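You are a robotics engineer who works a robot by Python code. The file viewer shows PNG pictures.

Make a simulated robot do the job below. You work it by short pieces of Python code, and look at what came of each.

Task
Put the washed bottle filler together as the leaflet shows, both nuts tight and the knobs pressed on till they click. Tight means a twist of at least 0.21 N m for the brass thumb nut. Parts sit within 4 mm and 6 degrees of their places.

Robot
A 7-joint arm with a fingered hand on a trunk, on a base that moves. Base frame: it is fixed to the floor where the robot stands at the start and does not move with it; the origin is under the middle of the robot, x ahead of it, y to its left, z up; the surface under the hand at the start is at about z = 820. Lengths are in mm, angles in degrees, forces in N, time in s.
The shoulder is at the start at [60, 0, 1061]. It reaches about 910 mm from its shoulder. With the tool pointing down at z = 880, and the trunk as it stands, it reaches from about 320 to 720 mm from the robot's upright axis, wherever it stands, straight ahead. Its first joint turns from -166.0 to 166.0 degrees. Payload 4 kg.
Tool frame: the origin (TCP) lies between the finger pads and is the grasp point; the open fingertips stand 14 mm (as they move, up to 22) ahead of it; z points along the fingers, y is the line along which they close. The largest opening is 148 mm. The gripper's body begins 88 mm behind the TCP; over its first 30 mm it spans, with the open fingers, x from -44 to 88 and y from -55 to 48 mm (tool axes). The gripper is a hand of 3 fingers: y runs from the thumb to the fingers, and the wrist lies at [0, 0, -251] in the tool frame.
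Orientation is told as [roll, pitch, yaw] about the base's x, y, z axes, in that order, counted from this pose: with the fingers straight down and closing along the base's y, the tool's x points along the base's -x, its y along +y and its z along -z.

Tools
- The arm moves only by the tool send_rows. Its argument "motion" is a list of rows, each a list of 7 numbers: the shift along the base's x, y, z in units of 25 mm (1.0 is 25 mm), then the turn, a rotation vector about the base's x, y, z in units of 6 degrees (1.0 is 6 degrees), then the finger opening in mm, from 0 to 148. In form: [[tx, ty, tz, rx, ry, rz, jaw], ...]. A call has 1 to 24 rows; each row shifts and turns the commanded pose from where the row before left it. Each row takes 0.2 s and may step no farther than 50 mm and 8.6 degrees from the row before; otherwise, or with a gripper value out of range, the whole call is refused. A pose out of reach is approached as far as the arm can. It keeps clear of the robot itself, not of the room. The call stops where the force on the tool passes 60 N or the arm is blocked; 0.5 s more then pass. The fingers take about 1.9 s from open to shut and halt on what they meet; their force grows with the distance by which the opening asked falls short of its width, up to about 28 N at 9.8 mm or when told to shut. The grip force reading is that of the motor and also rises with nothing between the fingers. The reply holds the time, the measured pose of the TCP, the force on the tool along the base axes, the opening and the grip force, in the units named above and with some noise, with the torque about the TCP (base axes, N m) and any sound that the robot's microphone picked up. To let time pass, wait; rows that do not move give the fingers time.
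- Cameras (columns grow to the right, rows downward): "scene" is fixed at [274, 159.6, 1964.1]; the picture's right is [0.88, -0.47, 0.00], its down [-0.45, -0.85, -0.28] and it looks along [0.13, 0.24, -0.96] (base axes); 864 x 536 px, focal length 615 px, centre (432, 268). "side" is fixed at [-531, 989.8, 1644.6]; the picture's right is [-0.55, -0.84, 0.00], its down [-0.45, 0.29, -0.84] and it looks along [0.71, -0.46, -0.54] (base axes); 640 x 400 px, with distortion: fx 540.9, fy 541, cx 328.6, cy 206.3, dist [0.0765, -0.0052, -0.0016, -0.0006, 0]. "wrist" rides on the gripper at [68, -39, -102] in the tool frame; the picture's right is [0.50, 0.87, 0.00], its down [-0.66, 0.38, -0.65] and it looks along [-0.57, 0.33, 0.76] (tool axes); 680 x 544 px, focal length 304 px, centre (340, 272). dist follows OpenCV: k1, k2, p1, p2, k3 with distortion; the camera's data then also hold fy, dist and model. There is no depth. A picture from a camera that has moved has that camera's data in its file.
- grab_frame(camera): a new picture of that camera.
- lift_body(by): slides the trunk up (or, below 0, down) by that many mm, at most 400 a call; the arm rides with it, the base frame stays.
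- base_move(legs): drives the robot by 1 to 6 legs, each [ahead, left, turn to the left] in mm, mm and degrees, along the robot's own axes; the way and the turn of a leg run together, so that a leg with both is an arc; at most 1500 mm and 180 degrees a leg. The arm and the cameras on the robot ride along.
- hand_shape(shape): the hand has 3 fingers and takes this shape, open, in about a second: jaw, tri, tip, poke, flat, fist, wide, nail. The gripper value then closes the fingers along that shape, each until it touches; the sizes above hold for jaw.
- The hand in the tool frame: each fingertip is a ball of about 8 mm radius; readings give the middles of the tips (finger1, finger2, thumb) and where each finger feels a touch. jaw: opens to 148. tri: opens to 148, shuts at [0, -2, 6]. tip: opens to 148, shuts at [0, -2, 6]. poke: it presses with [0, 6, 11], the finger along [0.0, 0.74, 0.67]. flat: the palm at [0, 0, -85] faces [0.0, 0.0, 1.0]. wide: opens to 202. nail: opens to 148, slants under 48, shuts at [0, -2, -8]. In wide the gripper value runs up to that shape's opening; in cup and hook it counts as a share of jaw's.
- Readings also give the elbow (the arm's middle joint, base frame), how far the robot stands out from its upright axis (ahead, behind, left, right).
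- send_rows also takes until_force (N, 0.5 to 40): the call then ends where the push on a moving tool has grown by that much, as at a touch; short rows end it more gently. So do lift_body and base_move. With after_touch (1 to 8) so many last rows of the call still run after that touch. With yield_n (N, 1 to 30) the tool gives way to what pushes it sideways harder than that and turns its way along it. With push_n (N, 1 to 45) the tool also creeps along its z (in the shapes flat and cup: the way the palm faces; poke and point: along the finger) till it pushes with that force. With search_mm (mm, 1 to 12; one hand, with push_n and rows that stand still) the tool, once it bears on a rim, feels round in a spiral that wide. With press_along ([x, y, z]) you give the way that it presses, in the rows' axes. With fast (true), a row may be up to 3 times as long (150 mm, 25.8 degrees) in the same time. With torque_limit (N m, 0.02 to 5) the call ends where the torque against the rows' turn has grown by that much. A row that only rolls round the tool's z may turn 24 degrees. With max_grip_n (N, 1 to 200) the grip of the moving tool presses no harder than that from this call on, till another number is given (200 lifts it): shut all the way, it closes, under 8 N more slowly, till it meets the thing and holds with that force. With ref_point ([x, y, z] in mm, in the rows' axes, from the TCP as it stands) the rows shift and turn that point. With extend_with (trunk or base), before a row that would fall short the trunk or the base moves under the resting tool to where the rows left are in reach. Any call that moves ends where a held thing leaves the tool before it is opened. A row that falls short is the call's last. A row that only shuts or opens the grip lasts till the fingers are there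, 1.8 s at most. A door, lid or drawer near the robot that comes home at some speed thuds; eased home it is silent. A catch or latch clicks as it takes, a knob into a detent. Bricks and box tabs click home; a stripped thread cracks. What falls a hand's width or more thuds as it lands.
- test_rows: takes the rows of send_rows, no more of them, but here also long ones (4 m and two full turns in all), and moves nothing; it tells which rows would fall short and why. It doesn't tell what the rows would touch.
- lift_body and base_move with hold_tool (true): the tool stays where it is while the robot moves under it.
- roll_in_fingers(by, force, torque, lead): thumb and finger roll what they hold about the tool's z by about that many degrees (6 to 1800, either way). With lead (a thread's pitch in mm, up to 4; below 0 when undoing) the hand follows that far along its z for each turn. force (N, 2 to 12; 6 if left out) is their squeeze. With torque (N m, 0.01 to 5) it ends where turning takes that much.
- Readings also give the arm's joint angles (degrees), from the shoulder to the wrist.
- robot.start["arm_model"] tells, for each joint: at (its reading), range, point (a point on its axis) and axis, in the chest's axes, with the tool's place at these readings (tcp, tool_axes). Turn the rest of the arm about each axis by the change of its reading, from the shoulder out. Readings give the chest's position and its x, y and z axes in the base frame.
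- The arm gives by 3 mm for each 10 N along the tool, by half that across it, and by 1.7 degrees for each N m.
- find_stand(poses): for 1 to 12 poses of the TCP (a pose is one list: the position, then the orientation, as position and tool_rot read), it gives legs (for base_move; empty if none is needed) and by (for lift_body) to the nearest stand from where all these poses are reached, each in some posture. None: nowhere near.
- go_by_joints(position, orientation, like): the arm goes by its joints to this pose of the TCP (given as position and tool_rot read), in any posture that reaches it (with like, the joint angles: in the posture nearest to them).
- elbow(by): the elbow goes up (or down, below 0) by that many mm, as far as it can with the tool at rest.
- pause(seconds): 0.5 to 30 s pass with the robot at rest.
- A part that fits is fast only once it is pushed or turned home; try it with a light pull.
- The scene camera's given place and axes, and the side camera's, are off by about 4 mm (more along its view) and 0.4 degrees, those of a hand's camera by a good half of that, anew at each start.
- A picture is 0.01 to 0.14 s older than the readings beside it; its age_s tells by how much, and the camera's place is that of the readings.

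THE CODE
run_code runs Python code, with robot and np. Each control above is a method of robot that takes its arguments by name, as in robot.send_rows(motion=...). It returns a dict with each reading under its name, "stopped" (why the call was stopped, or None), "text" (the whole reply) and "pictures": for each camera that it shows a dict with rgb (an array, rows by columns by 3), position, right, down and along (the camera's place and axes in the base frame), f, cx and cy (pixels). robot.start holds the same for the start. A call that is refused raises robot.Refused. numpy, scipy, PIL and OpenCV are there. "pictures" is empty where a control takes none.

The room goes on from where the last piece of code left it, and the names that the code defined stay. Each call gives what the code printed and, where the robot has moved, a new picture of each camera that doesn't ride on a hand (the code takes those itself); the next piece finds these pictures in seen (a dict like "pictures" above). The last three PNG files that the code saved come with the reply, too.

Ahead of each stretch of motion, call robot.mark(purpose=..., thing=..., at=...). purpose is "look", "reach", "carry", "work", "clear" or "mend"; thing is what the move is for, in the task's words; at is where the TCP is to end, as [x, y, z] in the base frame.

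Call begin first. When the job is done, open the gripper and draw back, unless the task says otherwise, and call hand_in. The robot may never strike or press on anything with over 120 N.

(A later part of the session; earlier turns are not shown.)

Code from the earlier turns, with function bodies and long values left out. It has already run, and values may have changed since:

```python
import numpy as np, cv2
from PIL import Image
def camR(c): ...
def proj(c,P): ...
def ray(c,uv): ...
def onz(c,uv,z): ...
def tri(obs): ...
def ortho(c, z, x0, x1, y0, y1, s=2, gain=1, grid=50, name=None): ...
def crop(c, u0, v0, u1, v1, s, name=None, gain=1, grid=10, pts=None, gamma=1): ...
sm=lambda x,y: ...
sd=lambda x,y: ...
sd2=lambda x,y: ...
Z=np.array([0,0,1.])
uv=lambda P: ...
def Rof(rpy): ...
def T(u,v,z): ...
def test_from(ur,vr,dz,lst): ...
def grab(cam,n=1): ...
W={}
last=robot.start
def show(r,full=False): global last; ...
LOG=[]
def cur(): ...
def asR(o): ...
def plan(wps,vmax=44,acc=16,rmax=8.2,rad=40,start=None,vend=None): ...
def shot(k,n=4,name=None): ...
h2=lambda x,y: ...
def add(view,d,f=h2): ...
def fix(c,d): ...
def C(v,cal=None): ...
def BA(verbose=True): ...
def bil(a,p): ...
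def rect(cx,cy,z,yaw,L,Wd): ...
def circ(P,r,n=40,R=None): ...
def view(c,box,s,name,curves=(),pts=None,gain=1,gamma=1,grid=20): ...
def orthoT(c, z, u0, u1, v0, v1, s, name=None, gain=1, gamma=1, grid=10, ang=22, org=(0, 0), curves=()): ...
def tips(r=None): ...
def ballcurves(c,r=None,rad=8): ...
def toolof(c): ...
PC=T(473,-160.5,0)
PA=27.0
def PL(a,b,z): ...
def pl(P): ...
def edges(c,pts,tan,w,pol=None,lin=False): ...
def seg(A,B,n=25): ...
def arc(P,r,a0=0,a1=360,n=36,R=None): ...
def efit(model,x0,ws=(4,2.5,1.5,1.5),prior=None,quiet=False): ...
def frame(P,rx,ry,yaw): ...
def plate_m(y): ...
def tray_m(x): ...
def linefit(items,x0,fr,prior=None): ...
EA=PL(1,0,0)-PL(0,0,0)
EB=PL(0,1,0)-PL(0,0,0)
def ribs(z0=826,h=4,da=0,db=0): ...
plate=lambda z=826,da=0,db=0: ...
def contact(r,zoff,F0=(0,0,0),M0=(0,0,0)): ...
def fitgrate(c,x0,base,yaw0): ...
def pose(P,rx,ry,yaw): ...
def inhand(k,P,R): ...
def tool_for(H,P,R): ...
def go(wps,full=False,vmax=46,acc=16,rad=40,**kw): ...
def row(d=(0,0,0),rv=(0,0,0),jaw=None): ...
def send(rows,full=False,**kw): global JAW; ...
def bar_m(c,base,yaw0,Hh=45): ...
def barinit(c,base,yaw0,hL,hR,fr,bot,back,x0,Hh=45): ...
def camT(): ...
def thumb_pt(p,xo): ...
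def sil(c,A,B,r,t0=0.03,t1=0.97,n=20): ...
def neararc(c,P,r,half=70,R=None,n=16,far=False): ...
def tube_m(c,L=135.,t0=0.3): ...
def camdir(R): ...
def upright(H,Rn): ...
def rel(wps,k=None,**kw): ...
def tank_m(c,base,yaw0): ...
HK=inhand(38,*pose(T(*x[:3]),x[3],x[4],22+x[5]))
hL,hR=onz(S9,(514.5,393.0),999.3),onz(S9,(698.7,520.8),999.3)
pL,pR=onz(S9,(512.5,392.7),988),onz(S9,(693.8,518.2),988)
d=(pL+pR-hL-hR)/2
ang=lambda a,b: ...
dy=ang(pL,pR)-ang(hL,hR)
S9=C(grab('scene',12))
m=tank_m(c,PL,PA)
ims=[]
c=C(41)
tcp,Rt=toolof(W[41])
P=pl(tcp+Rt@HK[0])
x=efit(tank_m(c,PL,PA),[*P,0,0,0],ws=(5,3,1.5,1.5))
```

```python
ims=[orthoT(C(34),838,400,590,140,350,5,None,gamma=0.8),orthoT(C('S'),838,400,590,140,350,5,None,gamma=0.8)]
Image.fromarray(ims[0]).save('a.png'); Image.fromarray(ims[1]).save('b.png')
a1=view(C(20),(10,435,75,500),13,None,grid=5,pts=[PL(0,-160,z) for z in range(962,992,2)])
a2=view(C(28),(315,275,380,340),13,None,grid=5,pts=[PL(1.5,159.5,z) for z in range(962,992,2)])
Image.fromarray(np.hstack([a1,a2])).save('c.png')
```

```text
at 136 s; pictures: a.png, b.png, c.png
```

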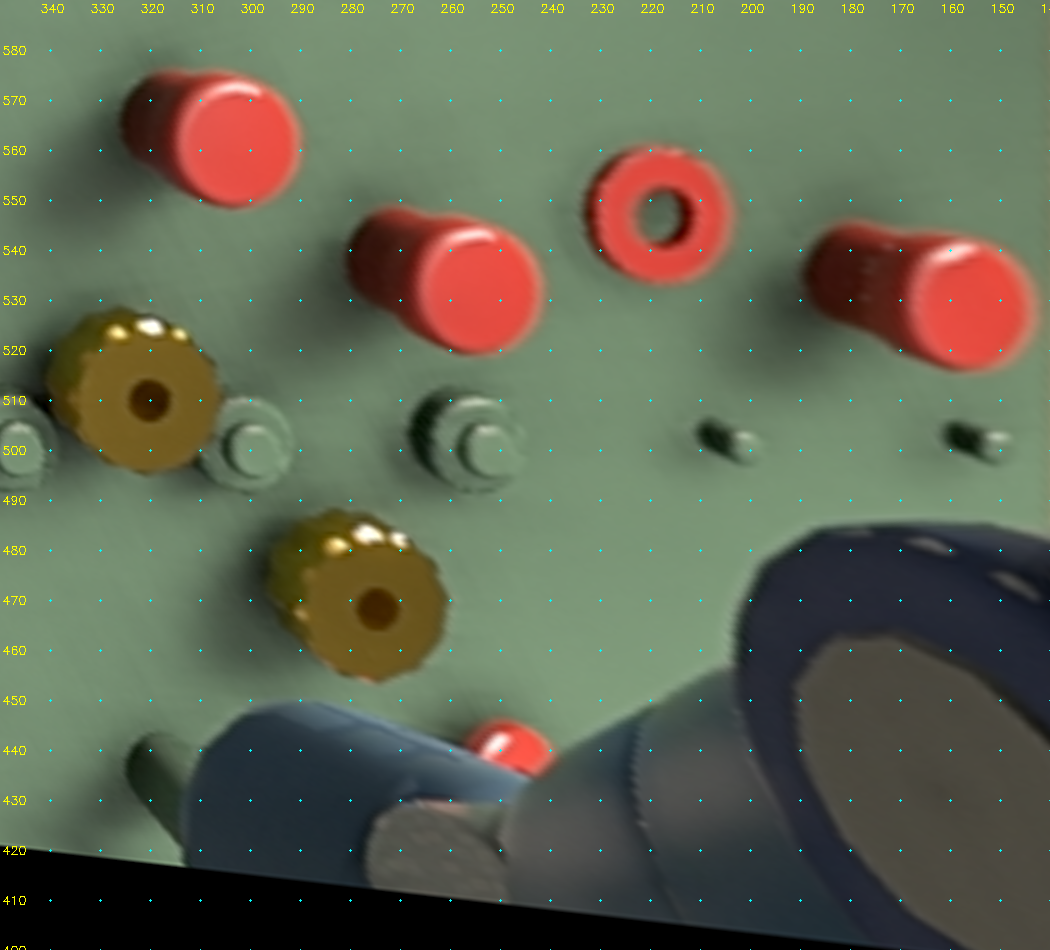

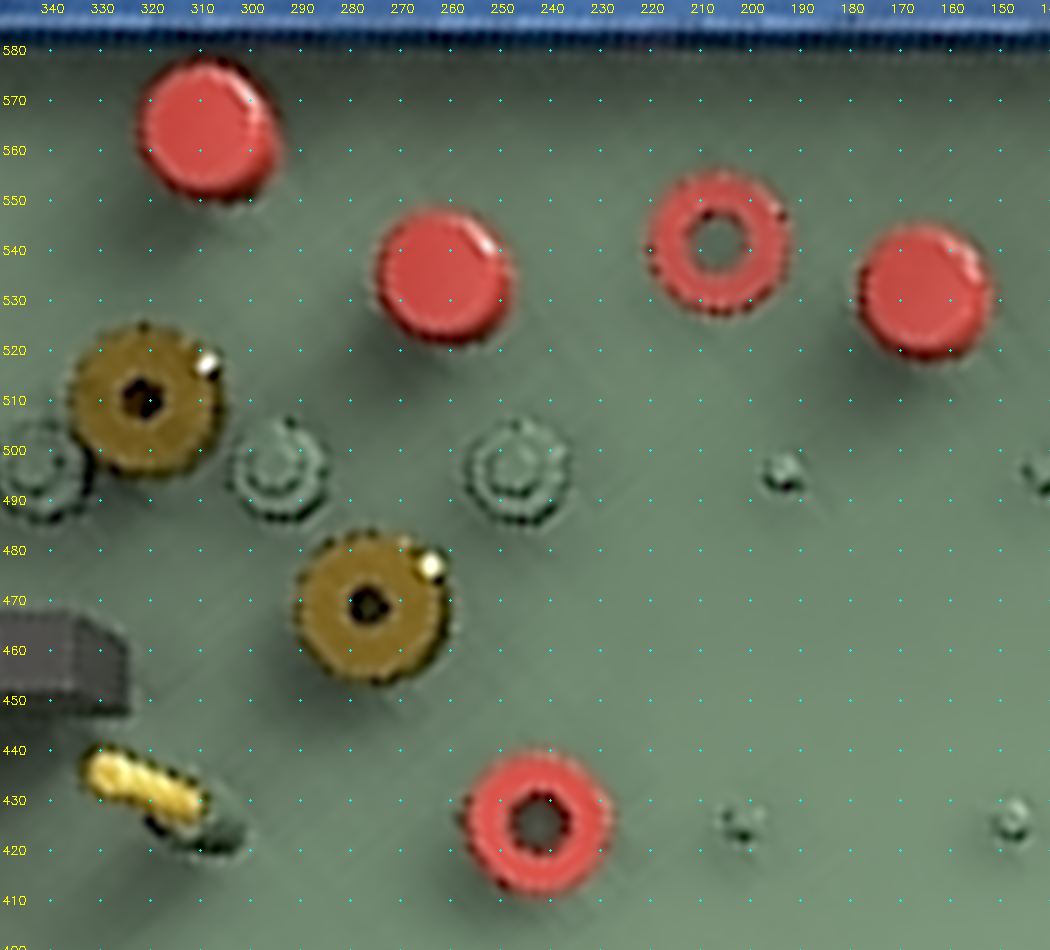

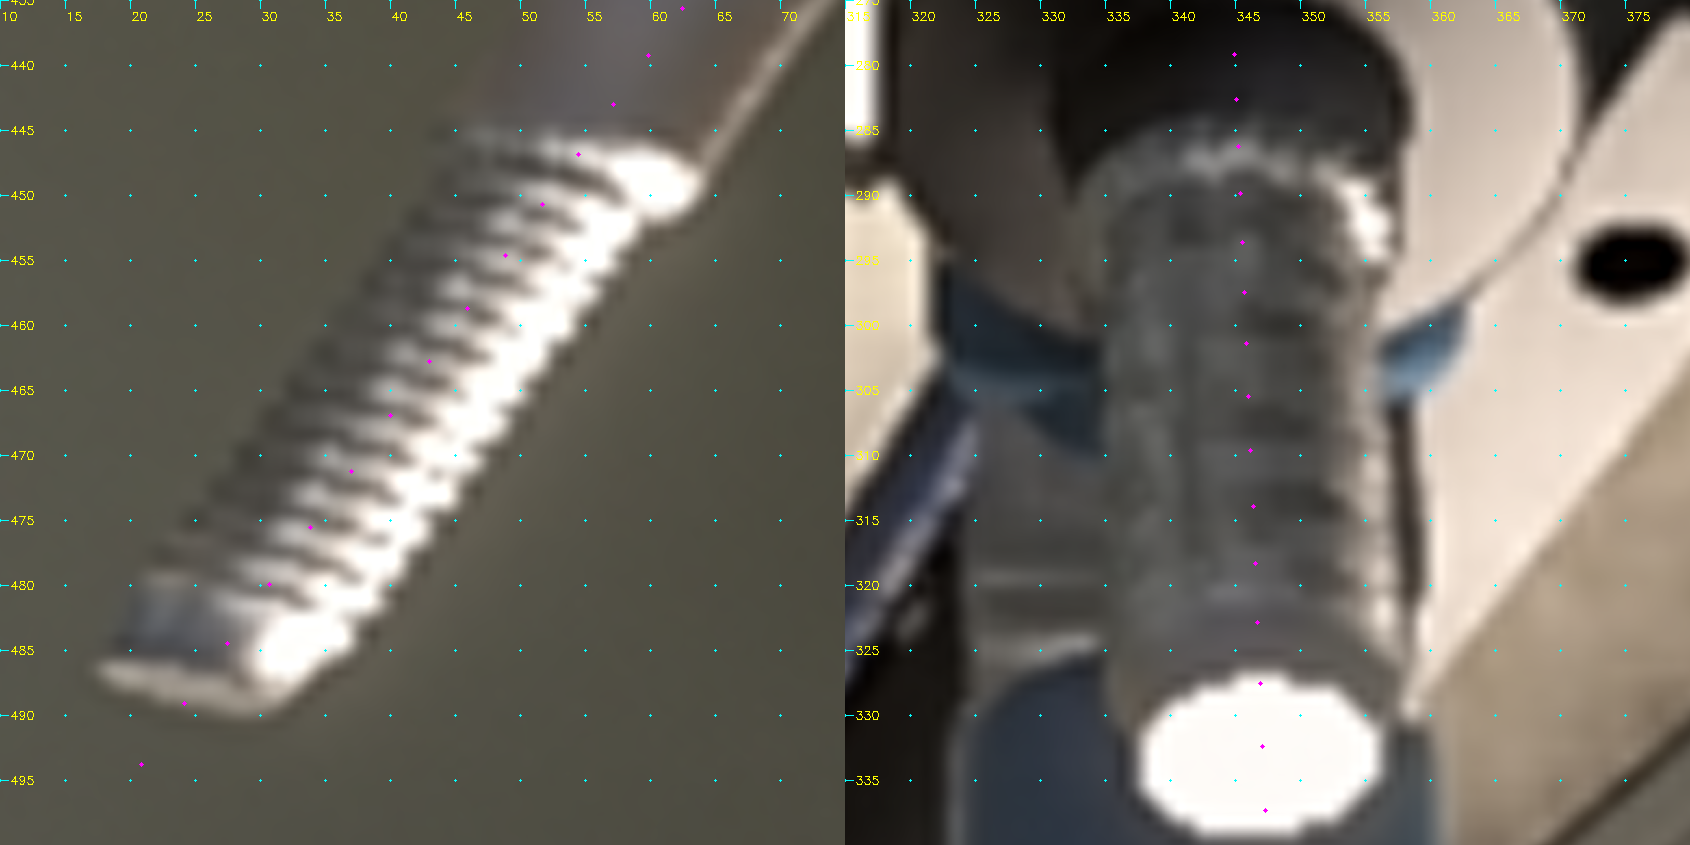

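```python
import os
print(os.listdir('.'))
print(type(W), list(W.keys()))
import dis
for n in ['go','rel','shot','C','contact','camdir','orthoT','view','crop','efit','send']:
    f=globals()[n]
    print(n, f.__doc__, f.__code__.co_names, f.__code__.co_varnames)
s=grab('scene',4); d=grab('side',4)
print(type(s), s.keys() if hasattr(s,'keys') else None)
from PIL import Image
Image.fromarray(np.clip(s['rgb'],0,255).astype('uint8')).resize((1728,1072),Image.LANCZOS).save('s.png')
Image.fromarray(np.clip(d['rgb'],0,255).astype('uint8')).resize((1280,800),Image.LANCZOS).save('d.png')
```

```text
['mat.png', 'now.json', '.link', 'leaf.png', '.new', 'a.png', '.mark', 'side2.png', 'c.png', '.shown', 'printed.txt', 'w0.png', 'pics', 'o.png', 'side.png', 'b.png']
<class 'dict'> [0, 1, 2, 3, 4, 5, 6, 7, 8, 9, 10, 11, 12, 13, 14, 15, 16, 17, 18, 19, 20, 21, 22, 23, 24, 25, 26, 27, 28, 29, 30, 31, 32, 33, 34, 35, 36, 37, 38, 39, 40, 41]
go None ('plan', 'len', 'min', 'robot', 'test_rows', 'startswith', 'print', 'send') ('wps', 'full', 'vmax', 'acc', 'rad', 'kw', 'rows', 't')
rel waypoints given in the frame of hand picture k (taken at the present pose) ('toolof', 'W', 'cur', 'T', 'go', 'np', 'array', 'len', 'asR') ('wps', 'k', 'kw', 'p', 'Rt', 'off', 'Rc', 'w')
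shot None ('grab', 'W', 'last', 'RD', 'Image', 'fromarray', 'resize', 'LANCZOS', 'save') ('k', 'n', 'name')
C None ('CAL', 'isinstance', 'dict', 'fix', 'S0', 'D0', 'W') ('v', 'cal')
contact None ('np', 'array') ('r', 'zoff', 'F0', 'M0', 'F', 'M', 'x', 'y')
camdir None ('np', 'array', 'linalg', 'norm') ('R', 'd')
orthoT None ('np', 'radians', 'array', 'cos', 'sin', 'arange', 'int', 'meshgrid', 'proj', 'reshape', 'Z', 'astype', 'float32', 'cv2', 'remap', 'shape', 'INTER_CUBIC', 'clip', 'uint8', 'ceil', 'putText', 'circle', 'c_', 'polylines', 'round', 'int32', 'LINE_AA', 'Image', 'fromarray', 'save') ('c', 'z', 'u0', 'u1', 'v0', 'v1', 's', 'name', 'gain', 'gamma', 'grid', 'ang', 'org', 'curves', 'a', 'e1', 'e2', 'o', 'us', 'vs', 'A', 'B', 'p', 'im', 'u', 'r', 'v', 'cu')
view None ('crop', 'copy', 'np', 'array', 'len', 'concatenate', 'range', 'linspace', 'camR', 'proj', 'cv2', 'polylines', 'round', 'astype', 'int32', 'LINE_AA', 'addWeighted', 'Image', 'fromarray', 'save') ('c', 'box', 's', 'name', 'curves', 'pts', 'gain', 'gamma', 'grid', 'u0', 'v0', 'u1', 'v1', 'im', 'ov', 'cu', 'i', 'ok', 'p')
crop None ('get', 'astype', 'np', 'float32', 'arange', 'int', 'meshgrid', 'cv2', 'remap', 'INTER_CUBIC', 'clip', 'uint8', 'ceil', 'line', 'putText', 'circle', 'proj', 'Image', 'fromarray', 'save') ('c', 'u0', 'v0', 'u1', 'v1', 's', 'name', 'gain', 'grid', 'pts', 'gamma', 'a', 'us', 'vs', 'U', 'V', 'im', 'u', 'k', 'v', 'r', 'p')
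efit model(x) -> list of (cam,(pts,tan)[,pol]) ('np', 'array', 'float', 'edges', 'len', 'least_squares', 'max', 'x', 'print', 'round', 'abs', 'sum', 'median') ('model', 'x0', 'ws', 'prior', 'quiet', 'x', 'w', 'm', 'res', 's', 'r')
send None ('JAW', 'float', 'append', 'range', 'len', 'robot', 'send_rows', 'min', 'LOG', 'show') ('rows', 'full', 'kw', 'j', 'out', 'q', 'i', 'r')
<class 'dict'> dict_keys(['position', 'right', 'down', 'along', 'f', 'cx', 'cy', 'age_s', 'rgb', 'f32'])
at 136 s; pictures: s.png, d.png
```

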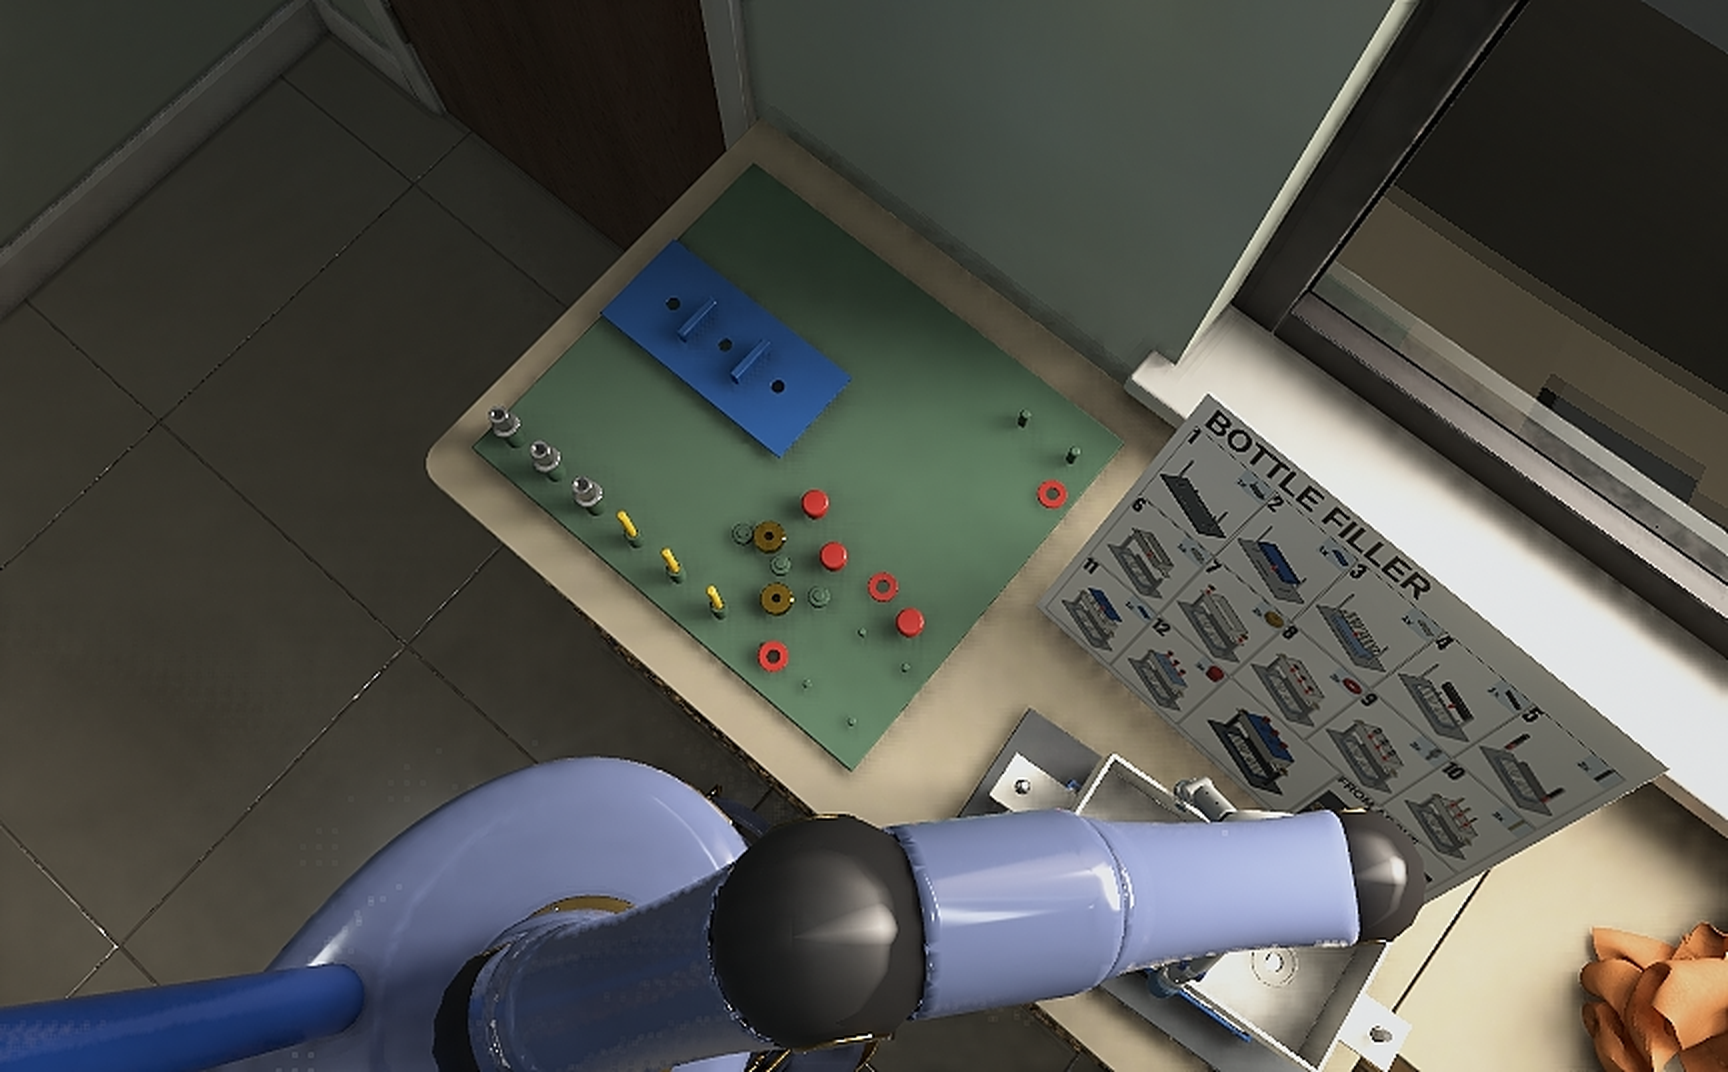

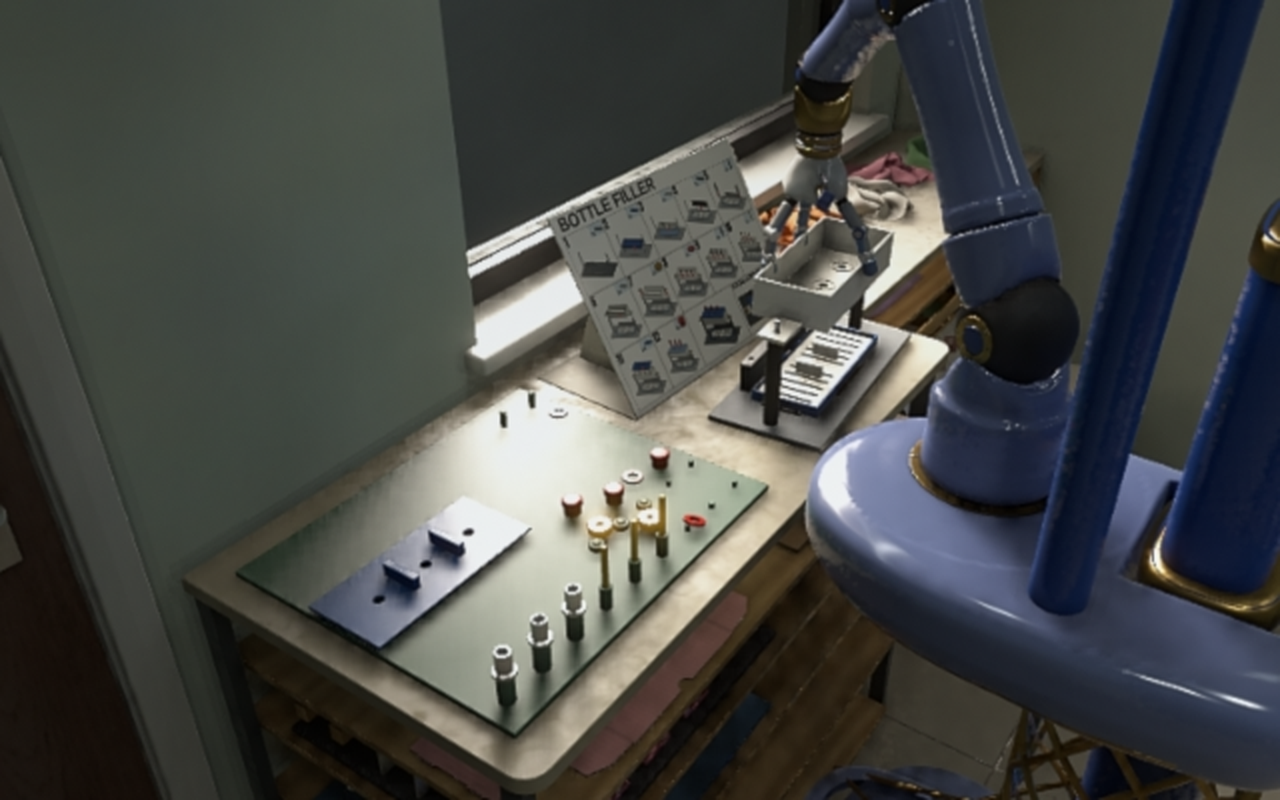

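View /workspace/leaf.png

```text
The path /workspace/leaf.png does not exist. Please provide a valid path.
```

```python
print(os.getcwd())
for k in W:
    p,Rt=toolof(W[k]); print(k, np.round(uv(p),0), round(p[2]), round(np.degrees(np.arctan2(Rt[1,1],Rt[0,1]))-90))
Image.open('leaf.png').save('a.png')
```

```text
/workdir/runs/start0
0 [ 326. -141. 1106.] 1106 0
1 [ 355.   -8. 1106.] 1106 22
2 [ 412.  141. 1105.] 1105 22
3 [ 557.  215. 1020.] 1020 -68
4 [653. 215. 871.] 871 -68
5 [654. 217. 840.] 840 -68
6 [652. 217. 843.] 843 -68
7 [654. 218. 891.] 891 -68
8 [ 493. -183.  872.] 872 -63
9 [ 496. -179.  854.] 854 -63
10 [ 495. -181.  853.] 853 -63
11 [520. 459. 908.] 908 22
12 [524. 462. 850.] 850 22
13 [522. 463. 853.] 853 22
14 [523. 462. 888.] 888 22
15 [ 474. -186.  876.] 876 28
16 [ 473. -188.  861.] 861 29
17 [463. 442. 936.] 936 -68
18 [461. 444. 866.] 866 -69
19 [464. 442. 927.] 927 -69
20 [ 554. -140.  923.] 923 -62
21 [ 546. -143.  868.] 868 -63
22 [754. 208. 997.] 997 -68
23 [763. 208. 946.] 946 -68
24 [763. 208. 945.] 945 -68
25 [761. 208. 991.] 991 -68
26 [ 465.   -8. 1127.] 1127 -68
27 [4.590e+02 1.000e+00 1.091e+03] 1091 -68
28 [460.  -1. 948.] 948 -68
29 [762. 150. 985.] 985 -68
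30 [ 490. -326. 1131.] 1131 -68
31 [ 483. -321. 1090.] 1090 -68
32 [ 484. -321.  937.] 937 -68
33 [ 484. -321.  928.] 927 -68
34 [ 666.  415. 1012.] 1012 -68
35 [774. 421. 874.] 874 -68
36 [776. 423. 875.] 875 -68
37 [778. 422. 892.] 891 -68
38 [ 558.  199. 1076.] 1076 -68
39 [ 498. -157. 1045.] 1045 -63
40 [ 497. -154. 1020.] 1020 -63
41 [ 498. -155. 1014.] 1014 -63
at 136 s; pictures: a.png
```

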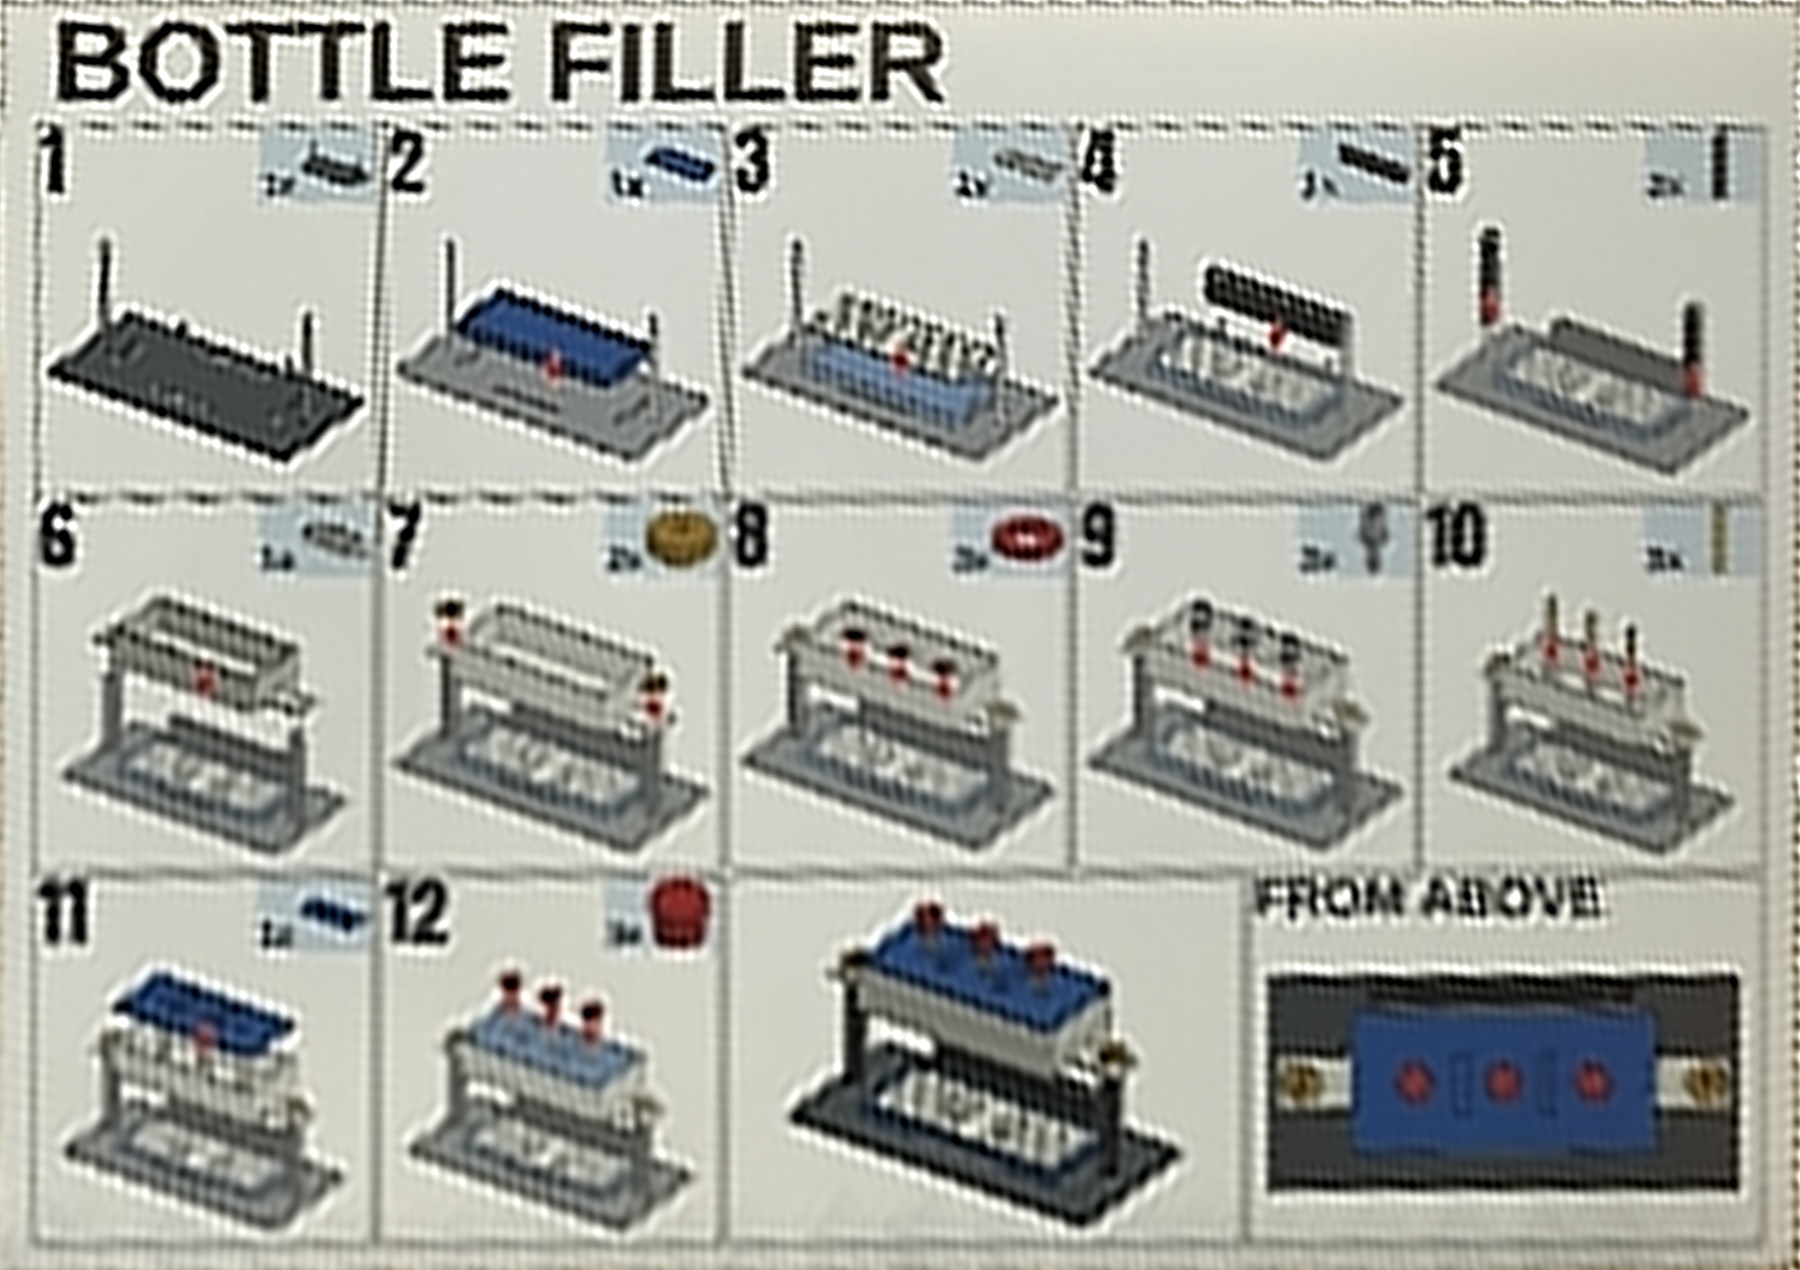

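```python
p0=np.array(last['position'])
robot.mark(purpose='clear',thing='tank',at=[float(p0[0]),float(p0[1]),1065.0])
send([row(jaw=140),row(jaw=155),row((0,0,6),jaw=160),row((0,0,16)),row((0,0,20)),row((0,0,10))],max_grip_n=200)
N2=T(468.8,276.6,838.5)
robot.mark(purpose='reach',thing='brass thumb nut',at=[float(N2[0]),float(N2[1]),841.0])
r=robot.hand_shape(shape='tip'); show(r,True); JAW=r['grip_width']
print(JAW)
```

```text
t 138.7 stop None pos [520.4, 41.9, 1068.4] uv [ 498.2 -156.1 1068.4] rot [0.6, -0.4, -62.9] F [0.5, 0.2, -0.3] M [-0.01, -0.03, 0.0] w 159.5 g 0.2
    {"joints allow a turn about the tool's z of": [260.0, -170.0]}
t: 139.6
position: [520.4, 42.1, 1068.0]
tool_rot: [0.5, -0.4, -63.0]
ft_force: [-0.1, -0.2, 0.0]
torque: [0.01, -0.02, -0.01]
grip_width: 147.7
grasp_force: 0.1
shape: tip
fingertips: [[70.9, 41.6, 5.5], [-71.4, 41.0, 6.9], [0.5, -81.9, 6.5]]
joint angles: [27.8, 26.5, -15.3, 91.7, 7.8, 62.3, -50.3]
elbow: [235.7, 158.8, 1430.4]
trunk travel left (down, up): [-583.0, 7.0]
robot x, y, heading: [1.7, 164.7, 21.7]
stands out: [496.0, 334.0, 341.0, 387.0]
chest position: [1.2, 163.0, 1147.7]
chest axes: [[0.9281, 0.3723, -0.0001], [-0.3723, 0.9281, 0.0], [0.0001, 0.0, 1.0]]
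147.7
at 140 s; pictures: scene, side
```

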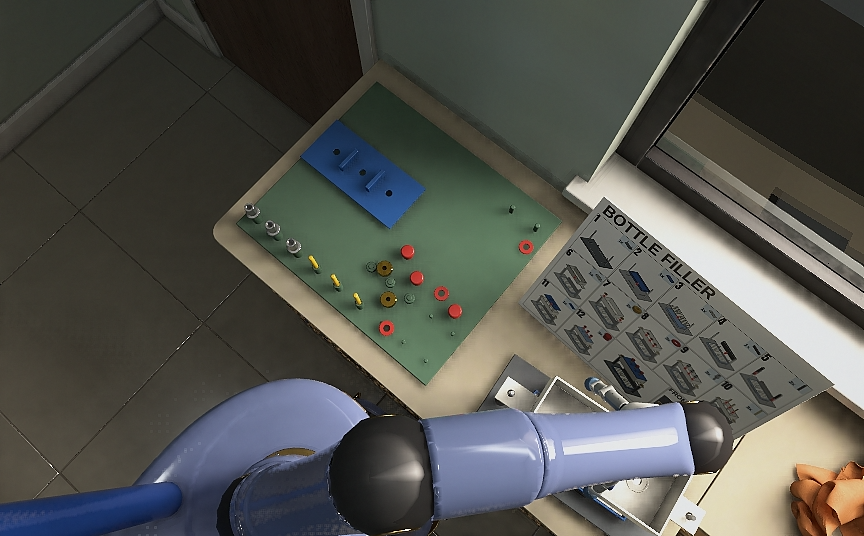

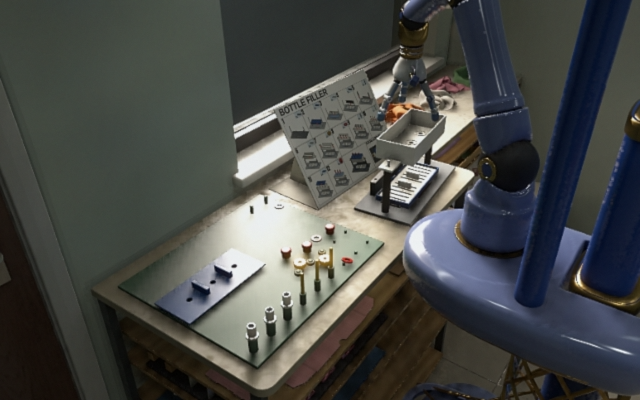

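```python
shot(42,name='a.png')
go([(T(480,110,1055),-48,90),(T(468.8,276.6,960),-26,44),(T(468.8,276.6,874),-26,44)],full=True)
shot(43,name='b.png')
```

```text
t: 142.9
position: [330.0, 432.9, 872.5]
tool_rot: [-0.1, -0.2, -26.1]
ft_force: [0.1, -0.3, 0.0]
torque: [0.02, -0.02, -0.01]
grip_width: 43.1
grasp_force: 0.0
shape: tip
fingertips: [[25.1, 14.9, 5.6], [-25.9, 15.5, 6.2], [-0.5, -30.1, 5.4]]
joint angles: [-16.1, 33.1, 4.7, 125.2, -7.1, 22.0, -15.6]
elbow: [223.8, 321.7, 1412.8]
joints allow a turn about the tool's z of: [250.0, -210.0]
trunk travel left (down, up): [-583.0, 7.0]
robot x, y, heading: [1.7, 164.7, 21.7]
stands out: [474.0, 334.0, 341.0, 327.0]
chest position: [1.1, 163.1, 1147.7]
chest axes: [[0.9281, 0.3723, -0.0001], [-0.3723, 0.9281, -0.0001], [0.0, 0.0001, 1.0]]
at 143 s; pictures: scene, side, a.png, b.png
```

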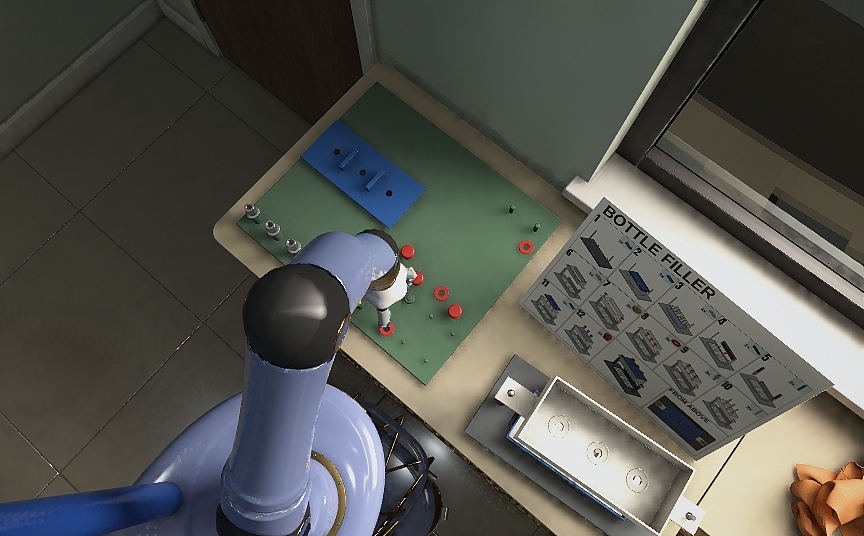

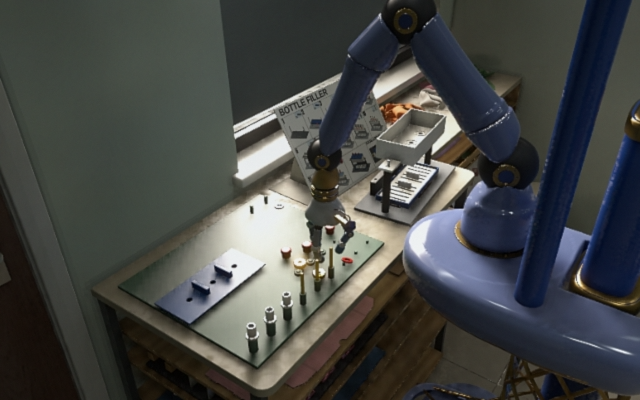

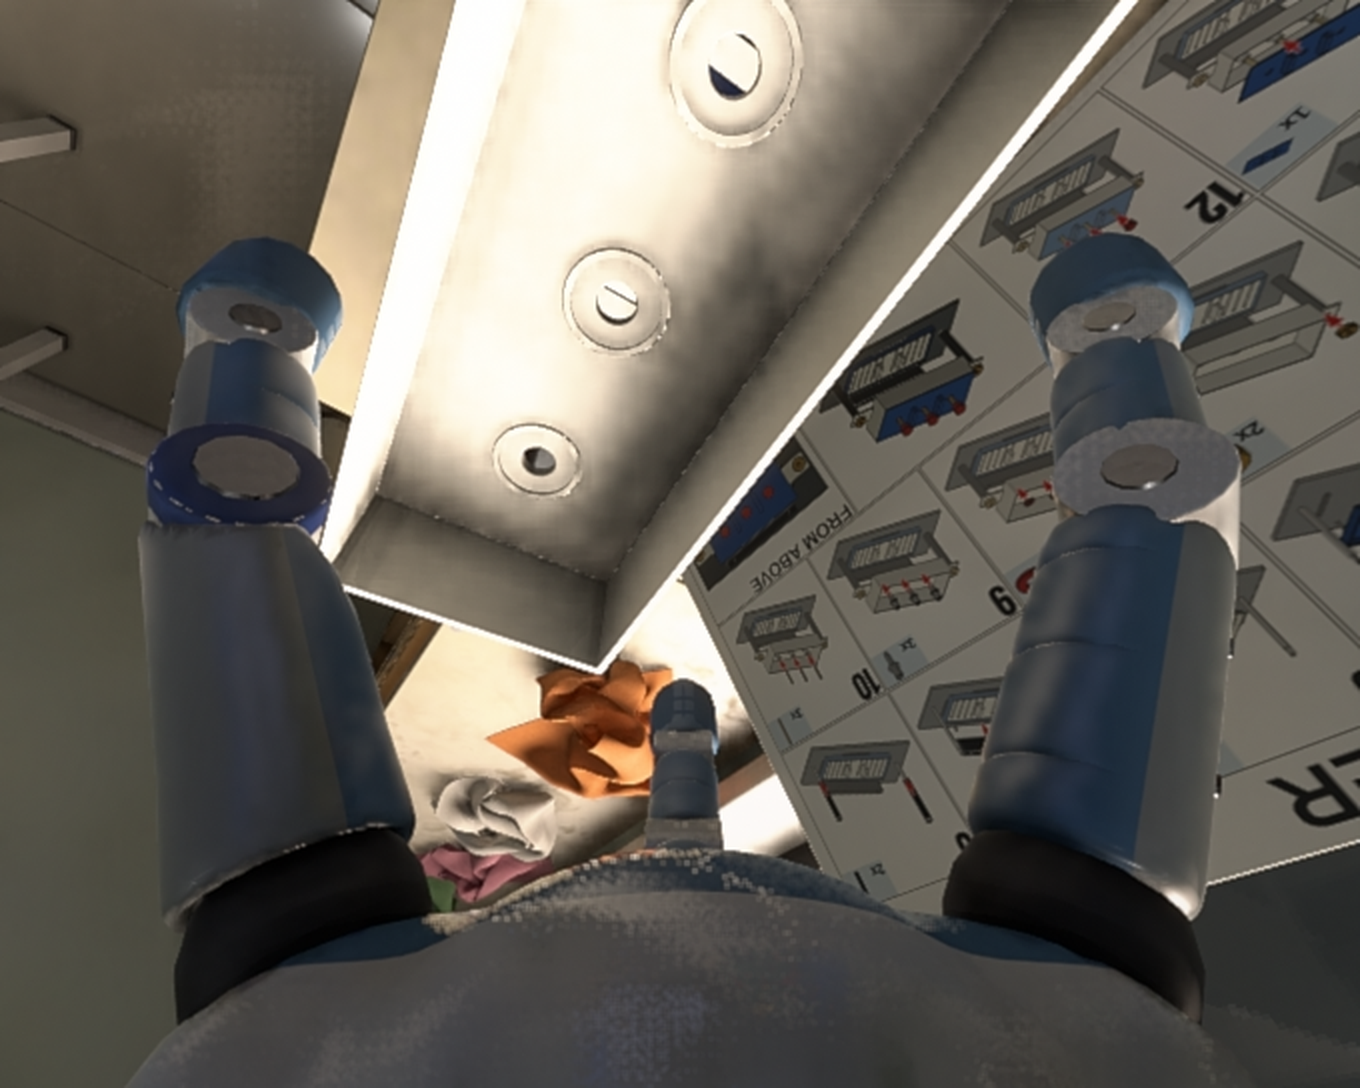

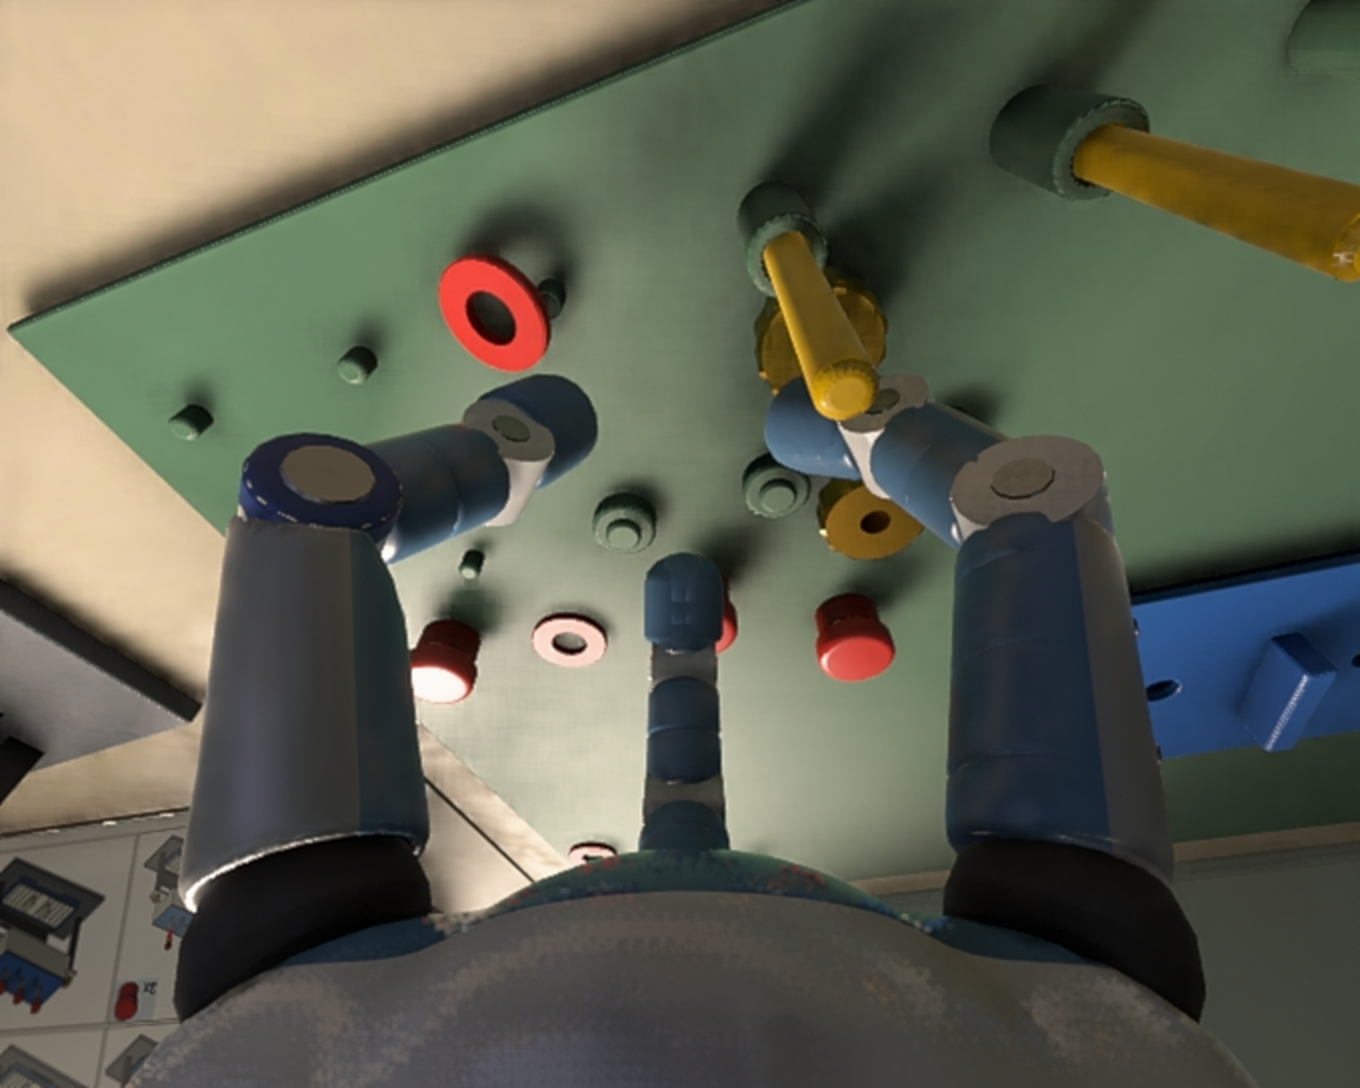

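```python
d2=grab('side',4); s2=grab('scene',4)
a=crop(C(d),270,220,380,290,8); b=crop(C(d2),270,220,380,290,8)
Image.fromarray(np.vstack([a,b])).save('a.png')
c=C(43)
orthoT(c,838.5,400,580,200,380,6,'b.png',gamma=0.8)
for nm,p,z in [('nut?',h2(820,338),838.5),('nut1',h2(875,522),839),('seal1',h2(492,316),831),('ped3',h2(625,535),833),('ped2',h2(777,495),833)]:
    print(nm,uv(onz(c,p,z)))
print(LOG[-1]['text'] if isinstance(LOG[-1],dict) else LOG[-1])
```

```text
nut? [454.7 315.2 838.5]
nut1 [513.2 321.1 839. ]
seal1 [428.7 242.7 831. ]
ped3 [500.1 248.8 833. ]
ped2 [499.6 296.1 833. ]
t: 142.9
position: [330.0, 432.9, 872.5]
tool_rot: [-0.1, -0.2, -26.1]
ft_force: [0.1, -0.3, 0.0]
torque: [0.02, -0.02, -0.01]
grip_width: 43.1
grasp_force: 0.0
shape: tip
fingertips: [[25.1, 14.9, 5.6], [-25.9, 15.5, 6.2], [-0.5, -30.1, 5.4]]
joint angles: [-16.1, 33.1, 4.7, 125.2, -7.1, 22.0, -15.6]
elbow: [223.8, 321.7, 1412.8]
joints allow a turn about the tool's z of: [250.0, -210.0]
trunk travel left (down, up): [-583.0, 7.0]
robot x, y, heading: [1.7, 164.7, 21.7]
stands out: [474.0, 334.0, 341.0, 327.0]
chest position: [1.1, 163.1, 1147.7]
chest axes: [[0.9281, 0.3723, -0.0001], [-0.3723, 0.9281, -0.0001], [0.0, 0.0001, 1.0]]
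at 143 s; pictures: a.png, b.png
```

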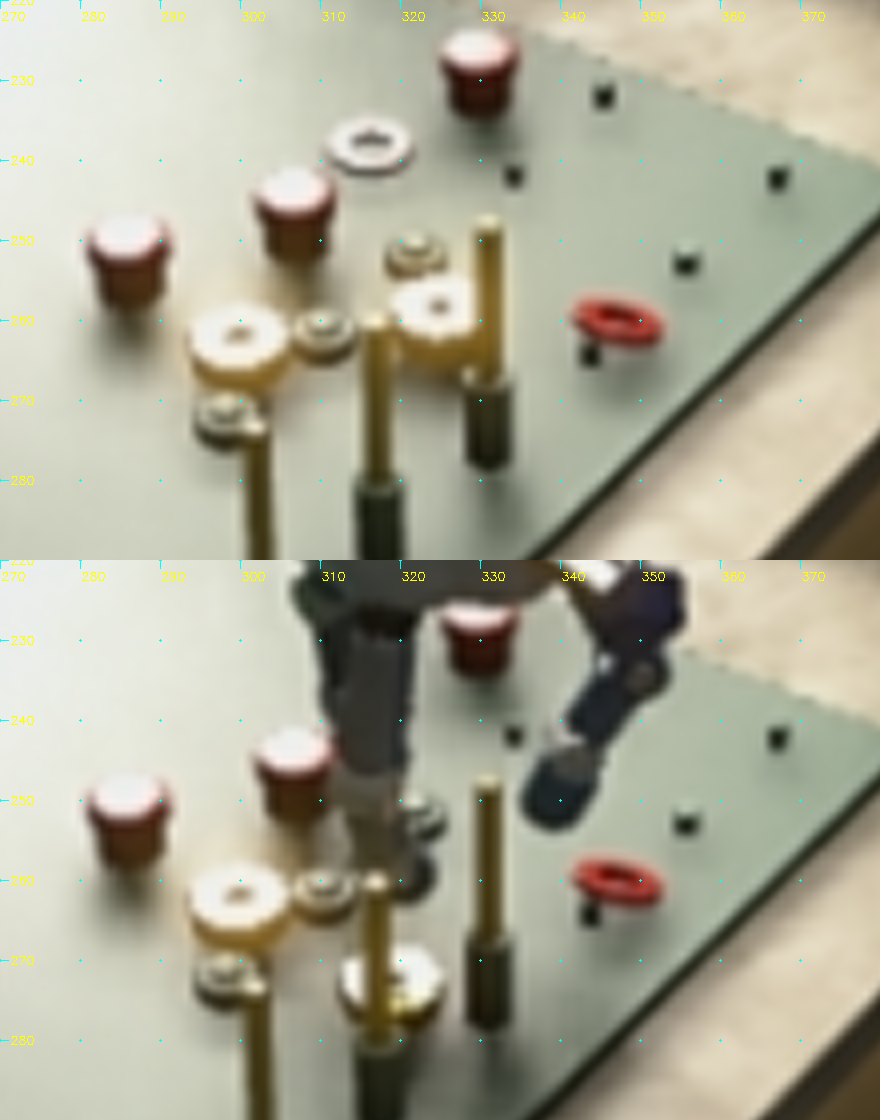

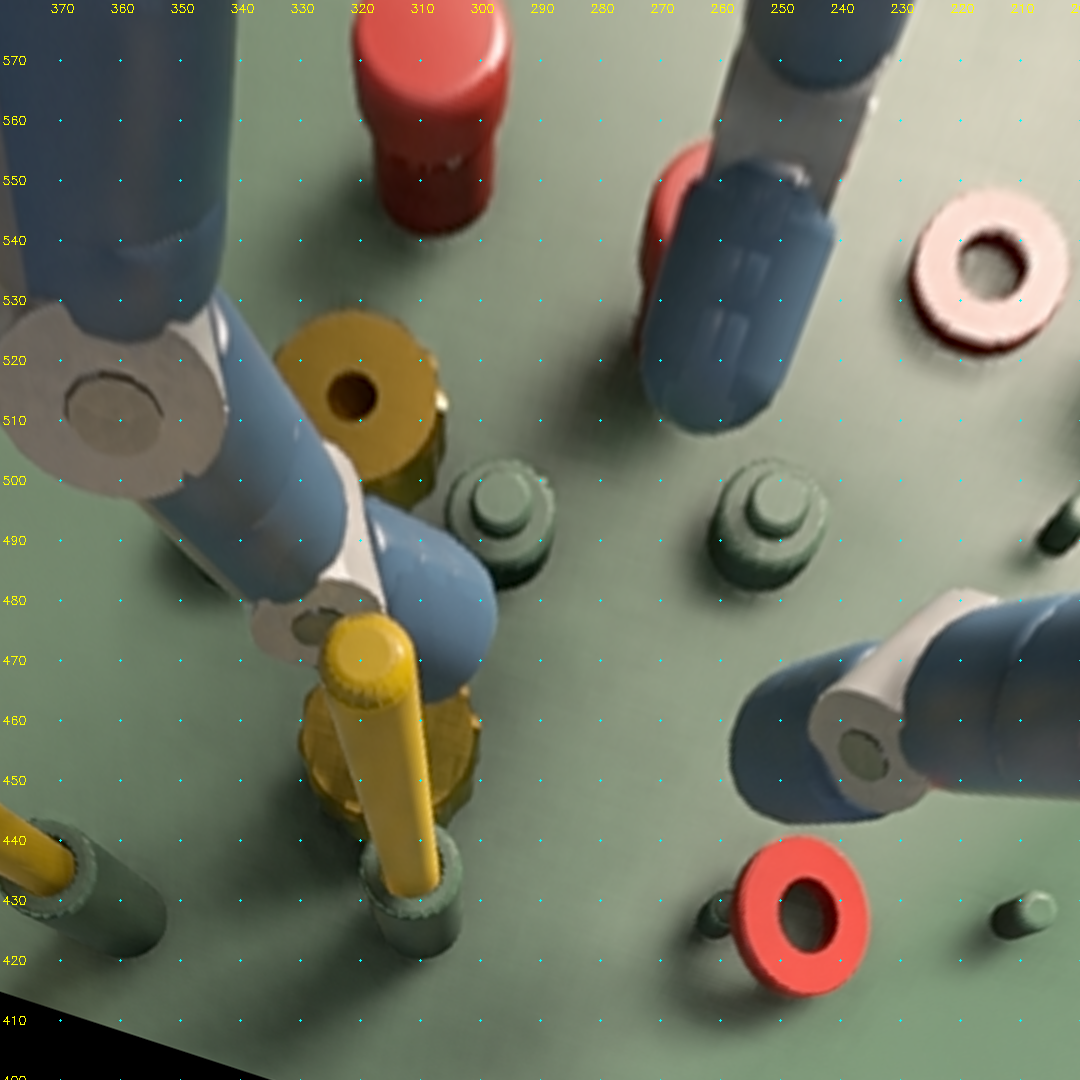

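```python
sv=last; svJ=JAW
last=r; JAW=147.7
rows=plan([(T(480,110,1055),-48,90),(T(468.8,276.6,960),-26,44),(T(468.8,276.6,874),-26,44)],46,16,40)
P=np.array(r['position'])+np.cumsum(np.array([q[:3] for q in rows])*25,0)
for p,q in zip(P,rows): print(np.round(uv(p),1),np.round(q[3:],2))
last=sv; JAW=svJ
view(C(43),(360,120,470,230),9,'a.png',gamma=0.7)
crop(C(d2),300,255,340,290,24,'b.png')
```

```text
[ 497.6 -145.5 1067.5] [0.0000e+00 0.0000e+00 1.0000e-01 1.4545e+02]
[ 495.8 -120.4 1066.3] [0.0000e+00 1.0000e-02 2.4000e-01 1.3998e+02]
[ 493.1  -80.4 1064.3] [0.000e+00 2.000e-02 3.800e-01 1.313e+02]
[ 490.2  -37.8 1062.2] [0.0000e+00 2.0000e-02 4.0000e-01 1.2206e+02]
[ 487.2    4.8 1060.1] [0.0000e+00 2.0000e-02 4.0000e-01 1.1282e+02]
[ 484.3   47.4 1058.1] [0.0000e+00 2.0000e-02 4.0000e-01 1.0358e+02]
[ 481.4   89.9 1054.8] [0.000e+00 2.000e-02 4.300e-01 9.423e+01]
[ 478.6  130.6 1042.4] [0.000e+00 1.000e-02 6.400e-01 8.421e+01]
[ 476.1  168.  1021.9] [-0.    0.    0.8  73.98]
[ 473.6  205.1 1000.8] [-0.   -0.    0.82 63.75]
[471.1 242.2 979.6] [-0.    0.    0.82 53.51]
[469.2 270.9 949.1] [-0.    0.    0.63 45.58]
[468.8 276.6 909.7] [-0.    0.    0.13 44.  ]
[468.8 276.6 884.4] [ 0.  0.  0. 44.]
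[468.8 276.6 874. ] [ 0.  0.  0. 44.]
at 143 s; pictures: a.png, b.png
```

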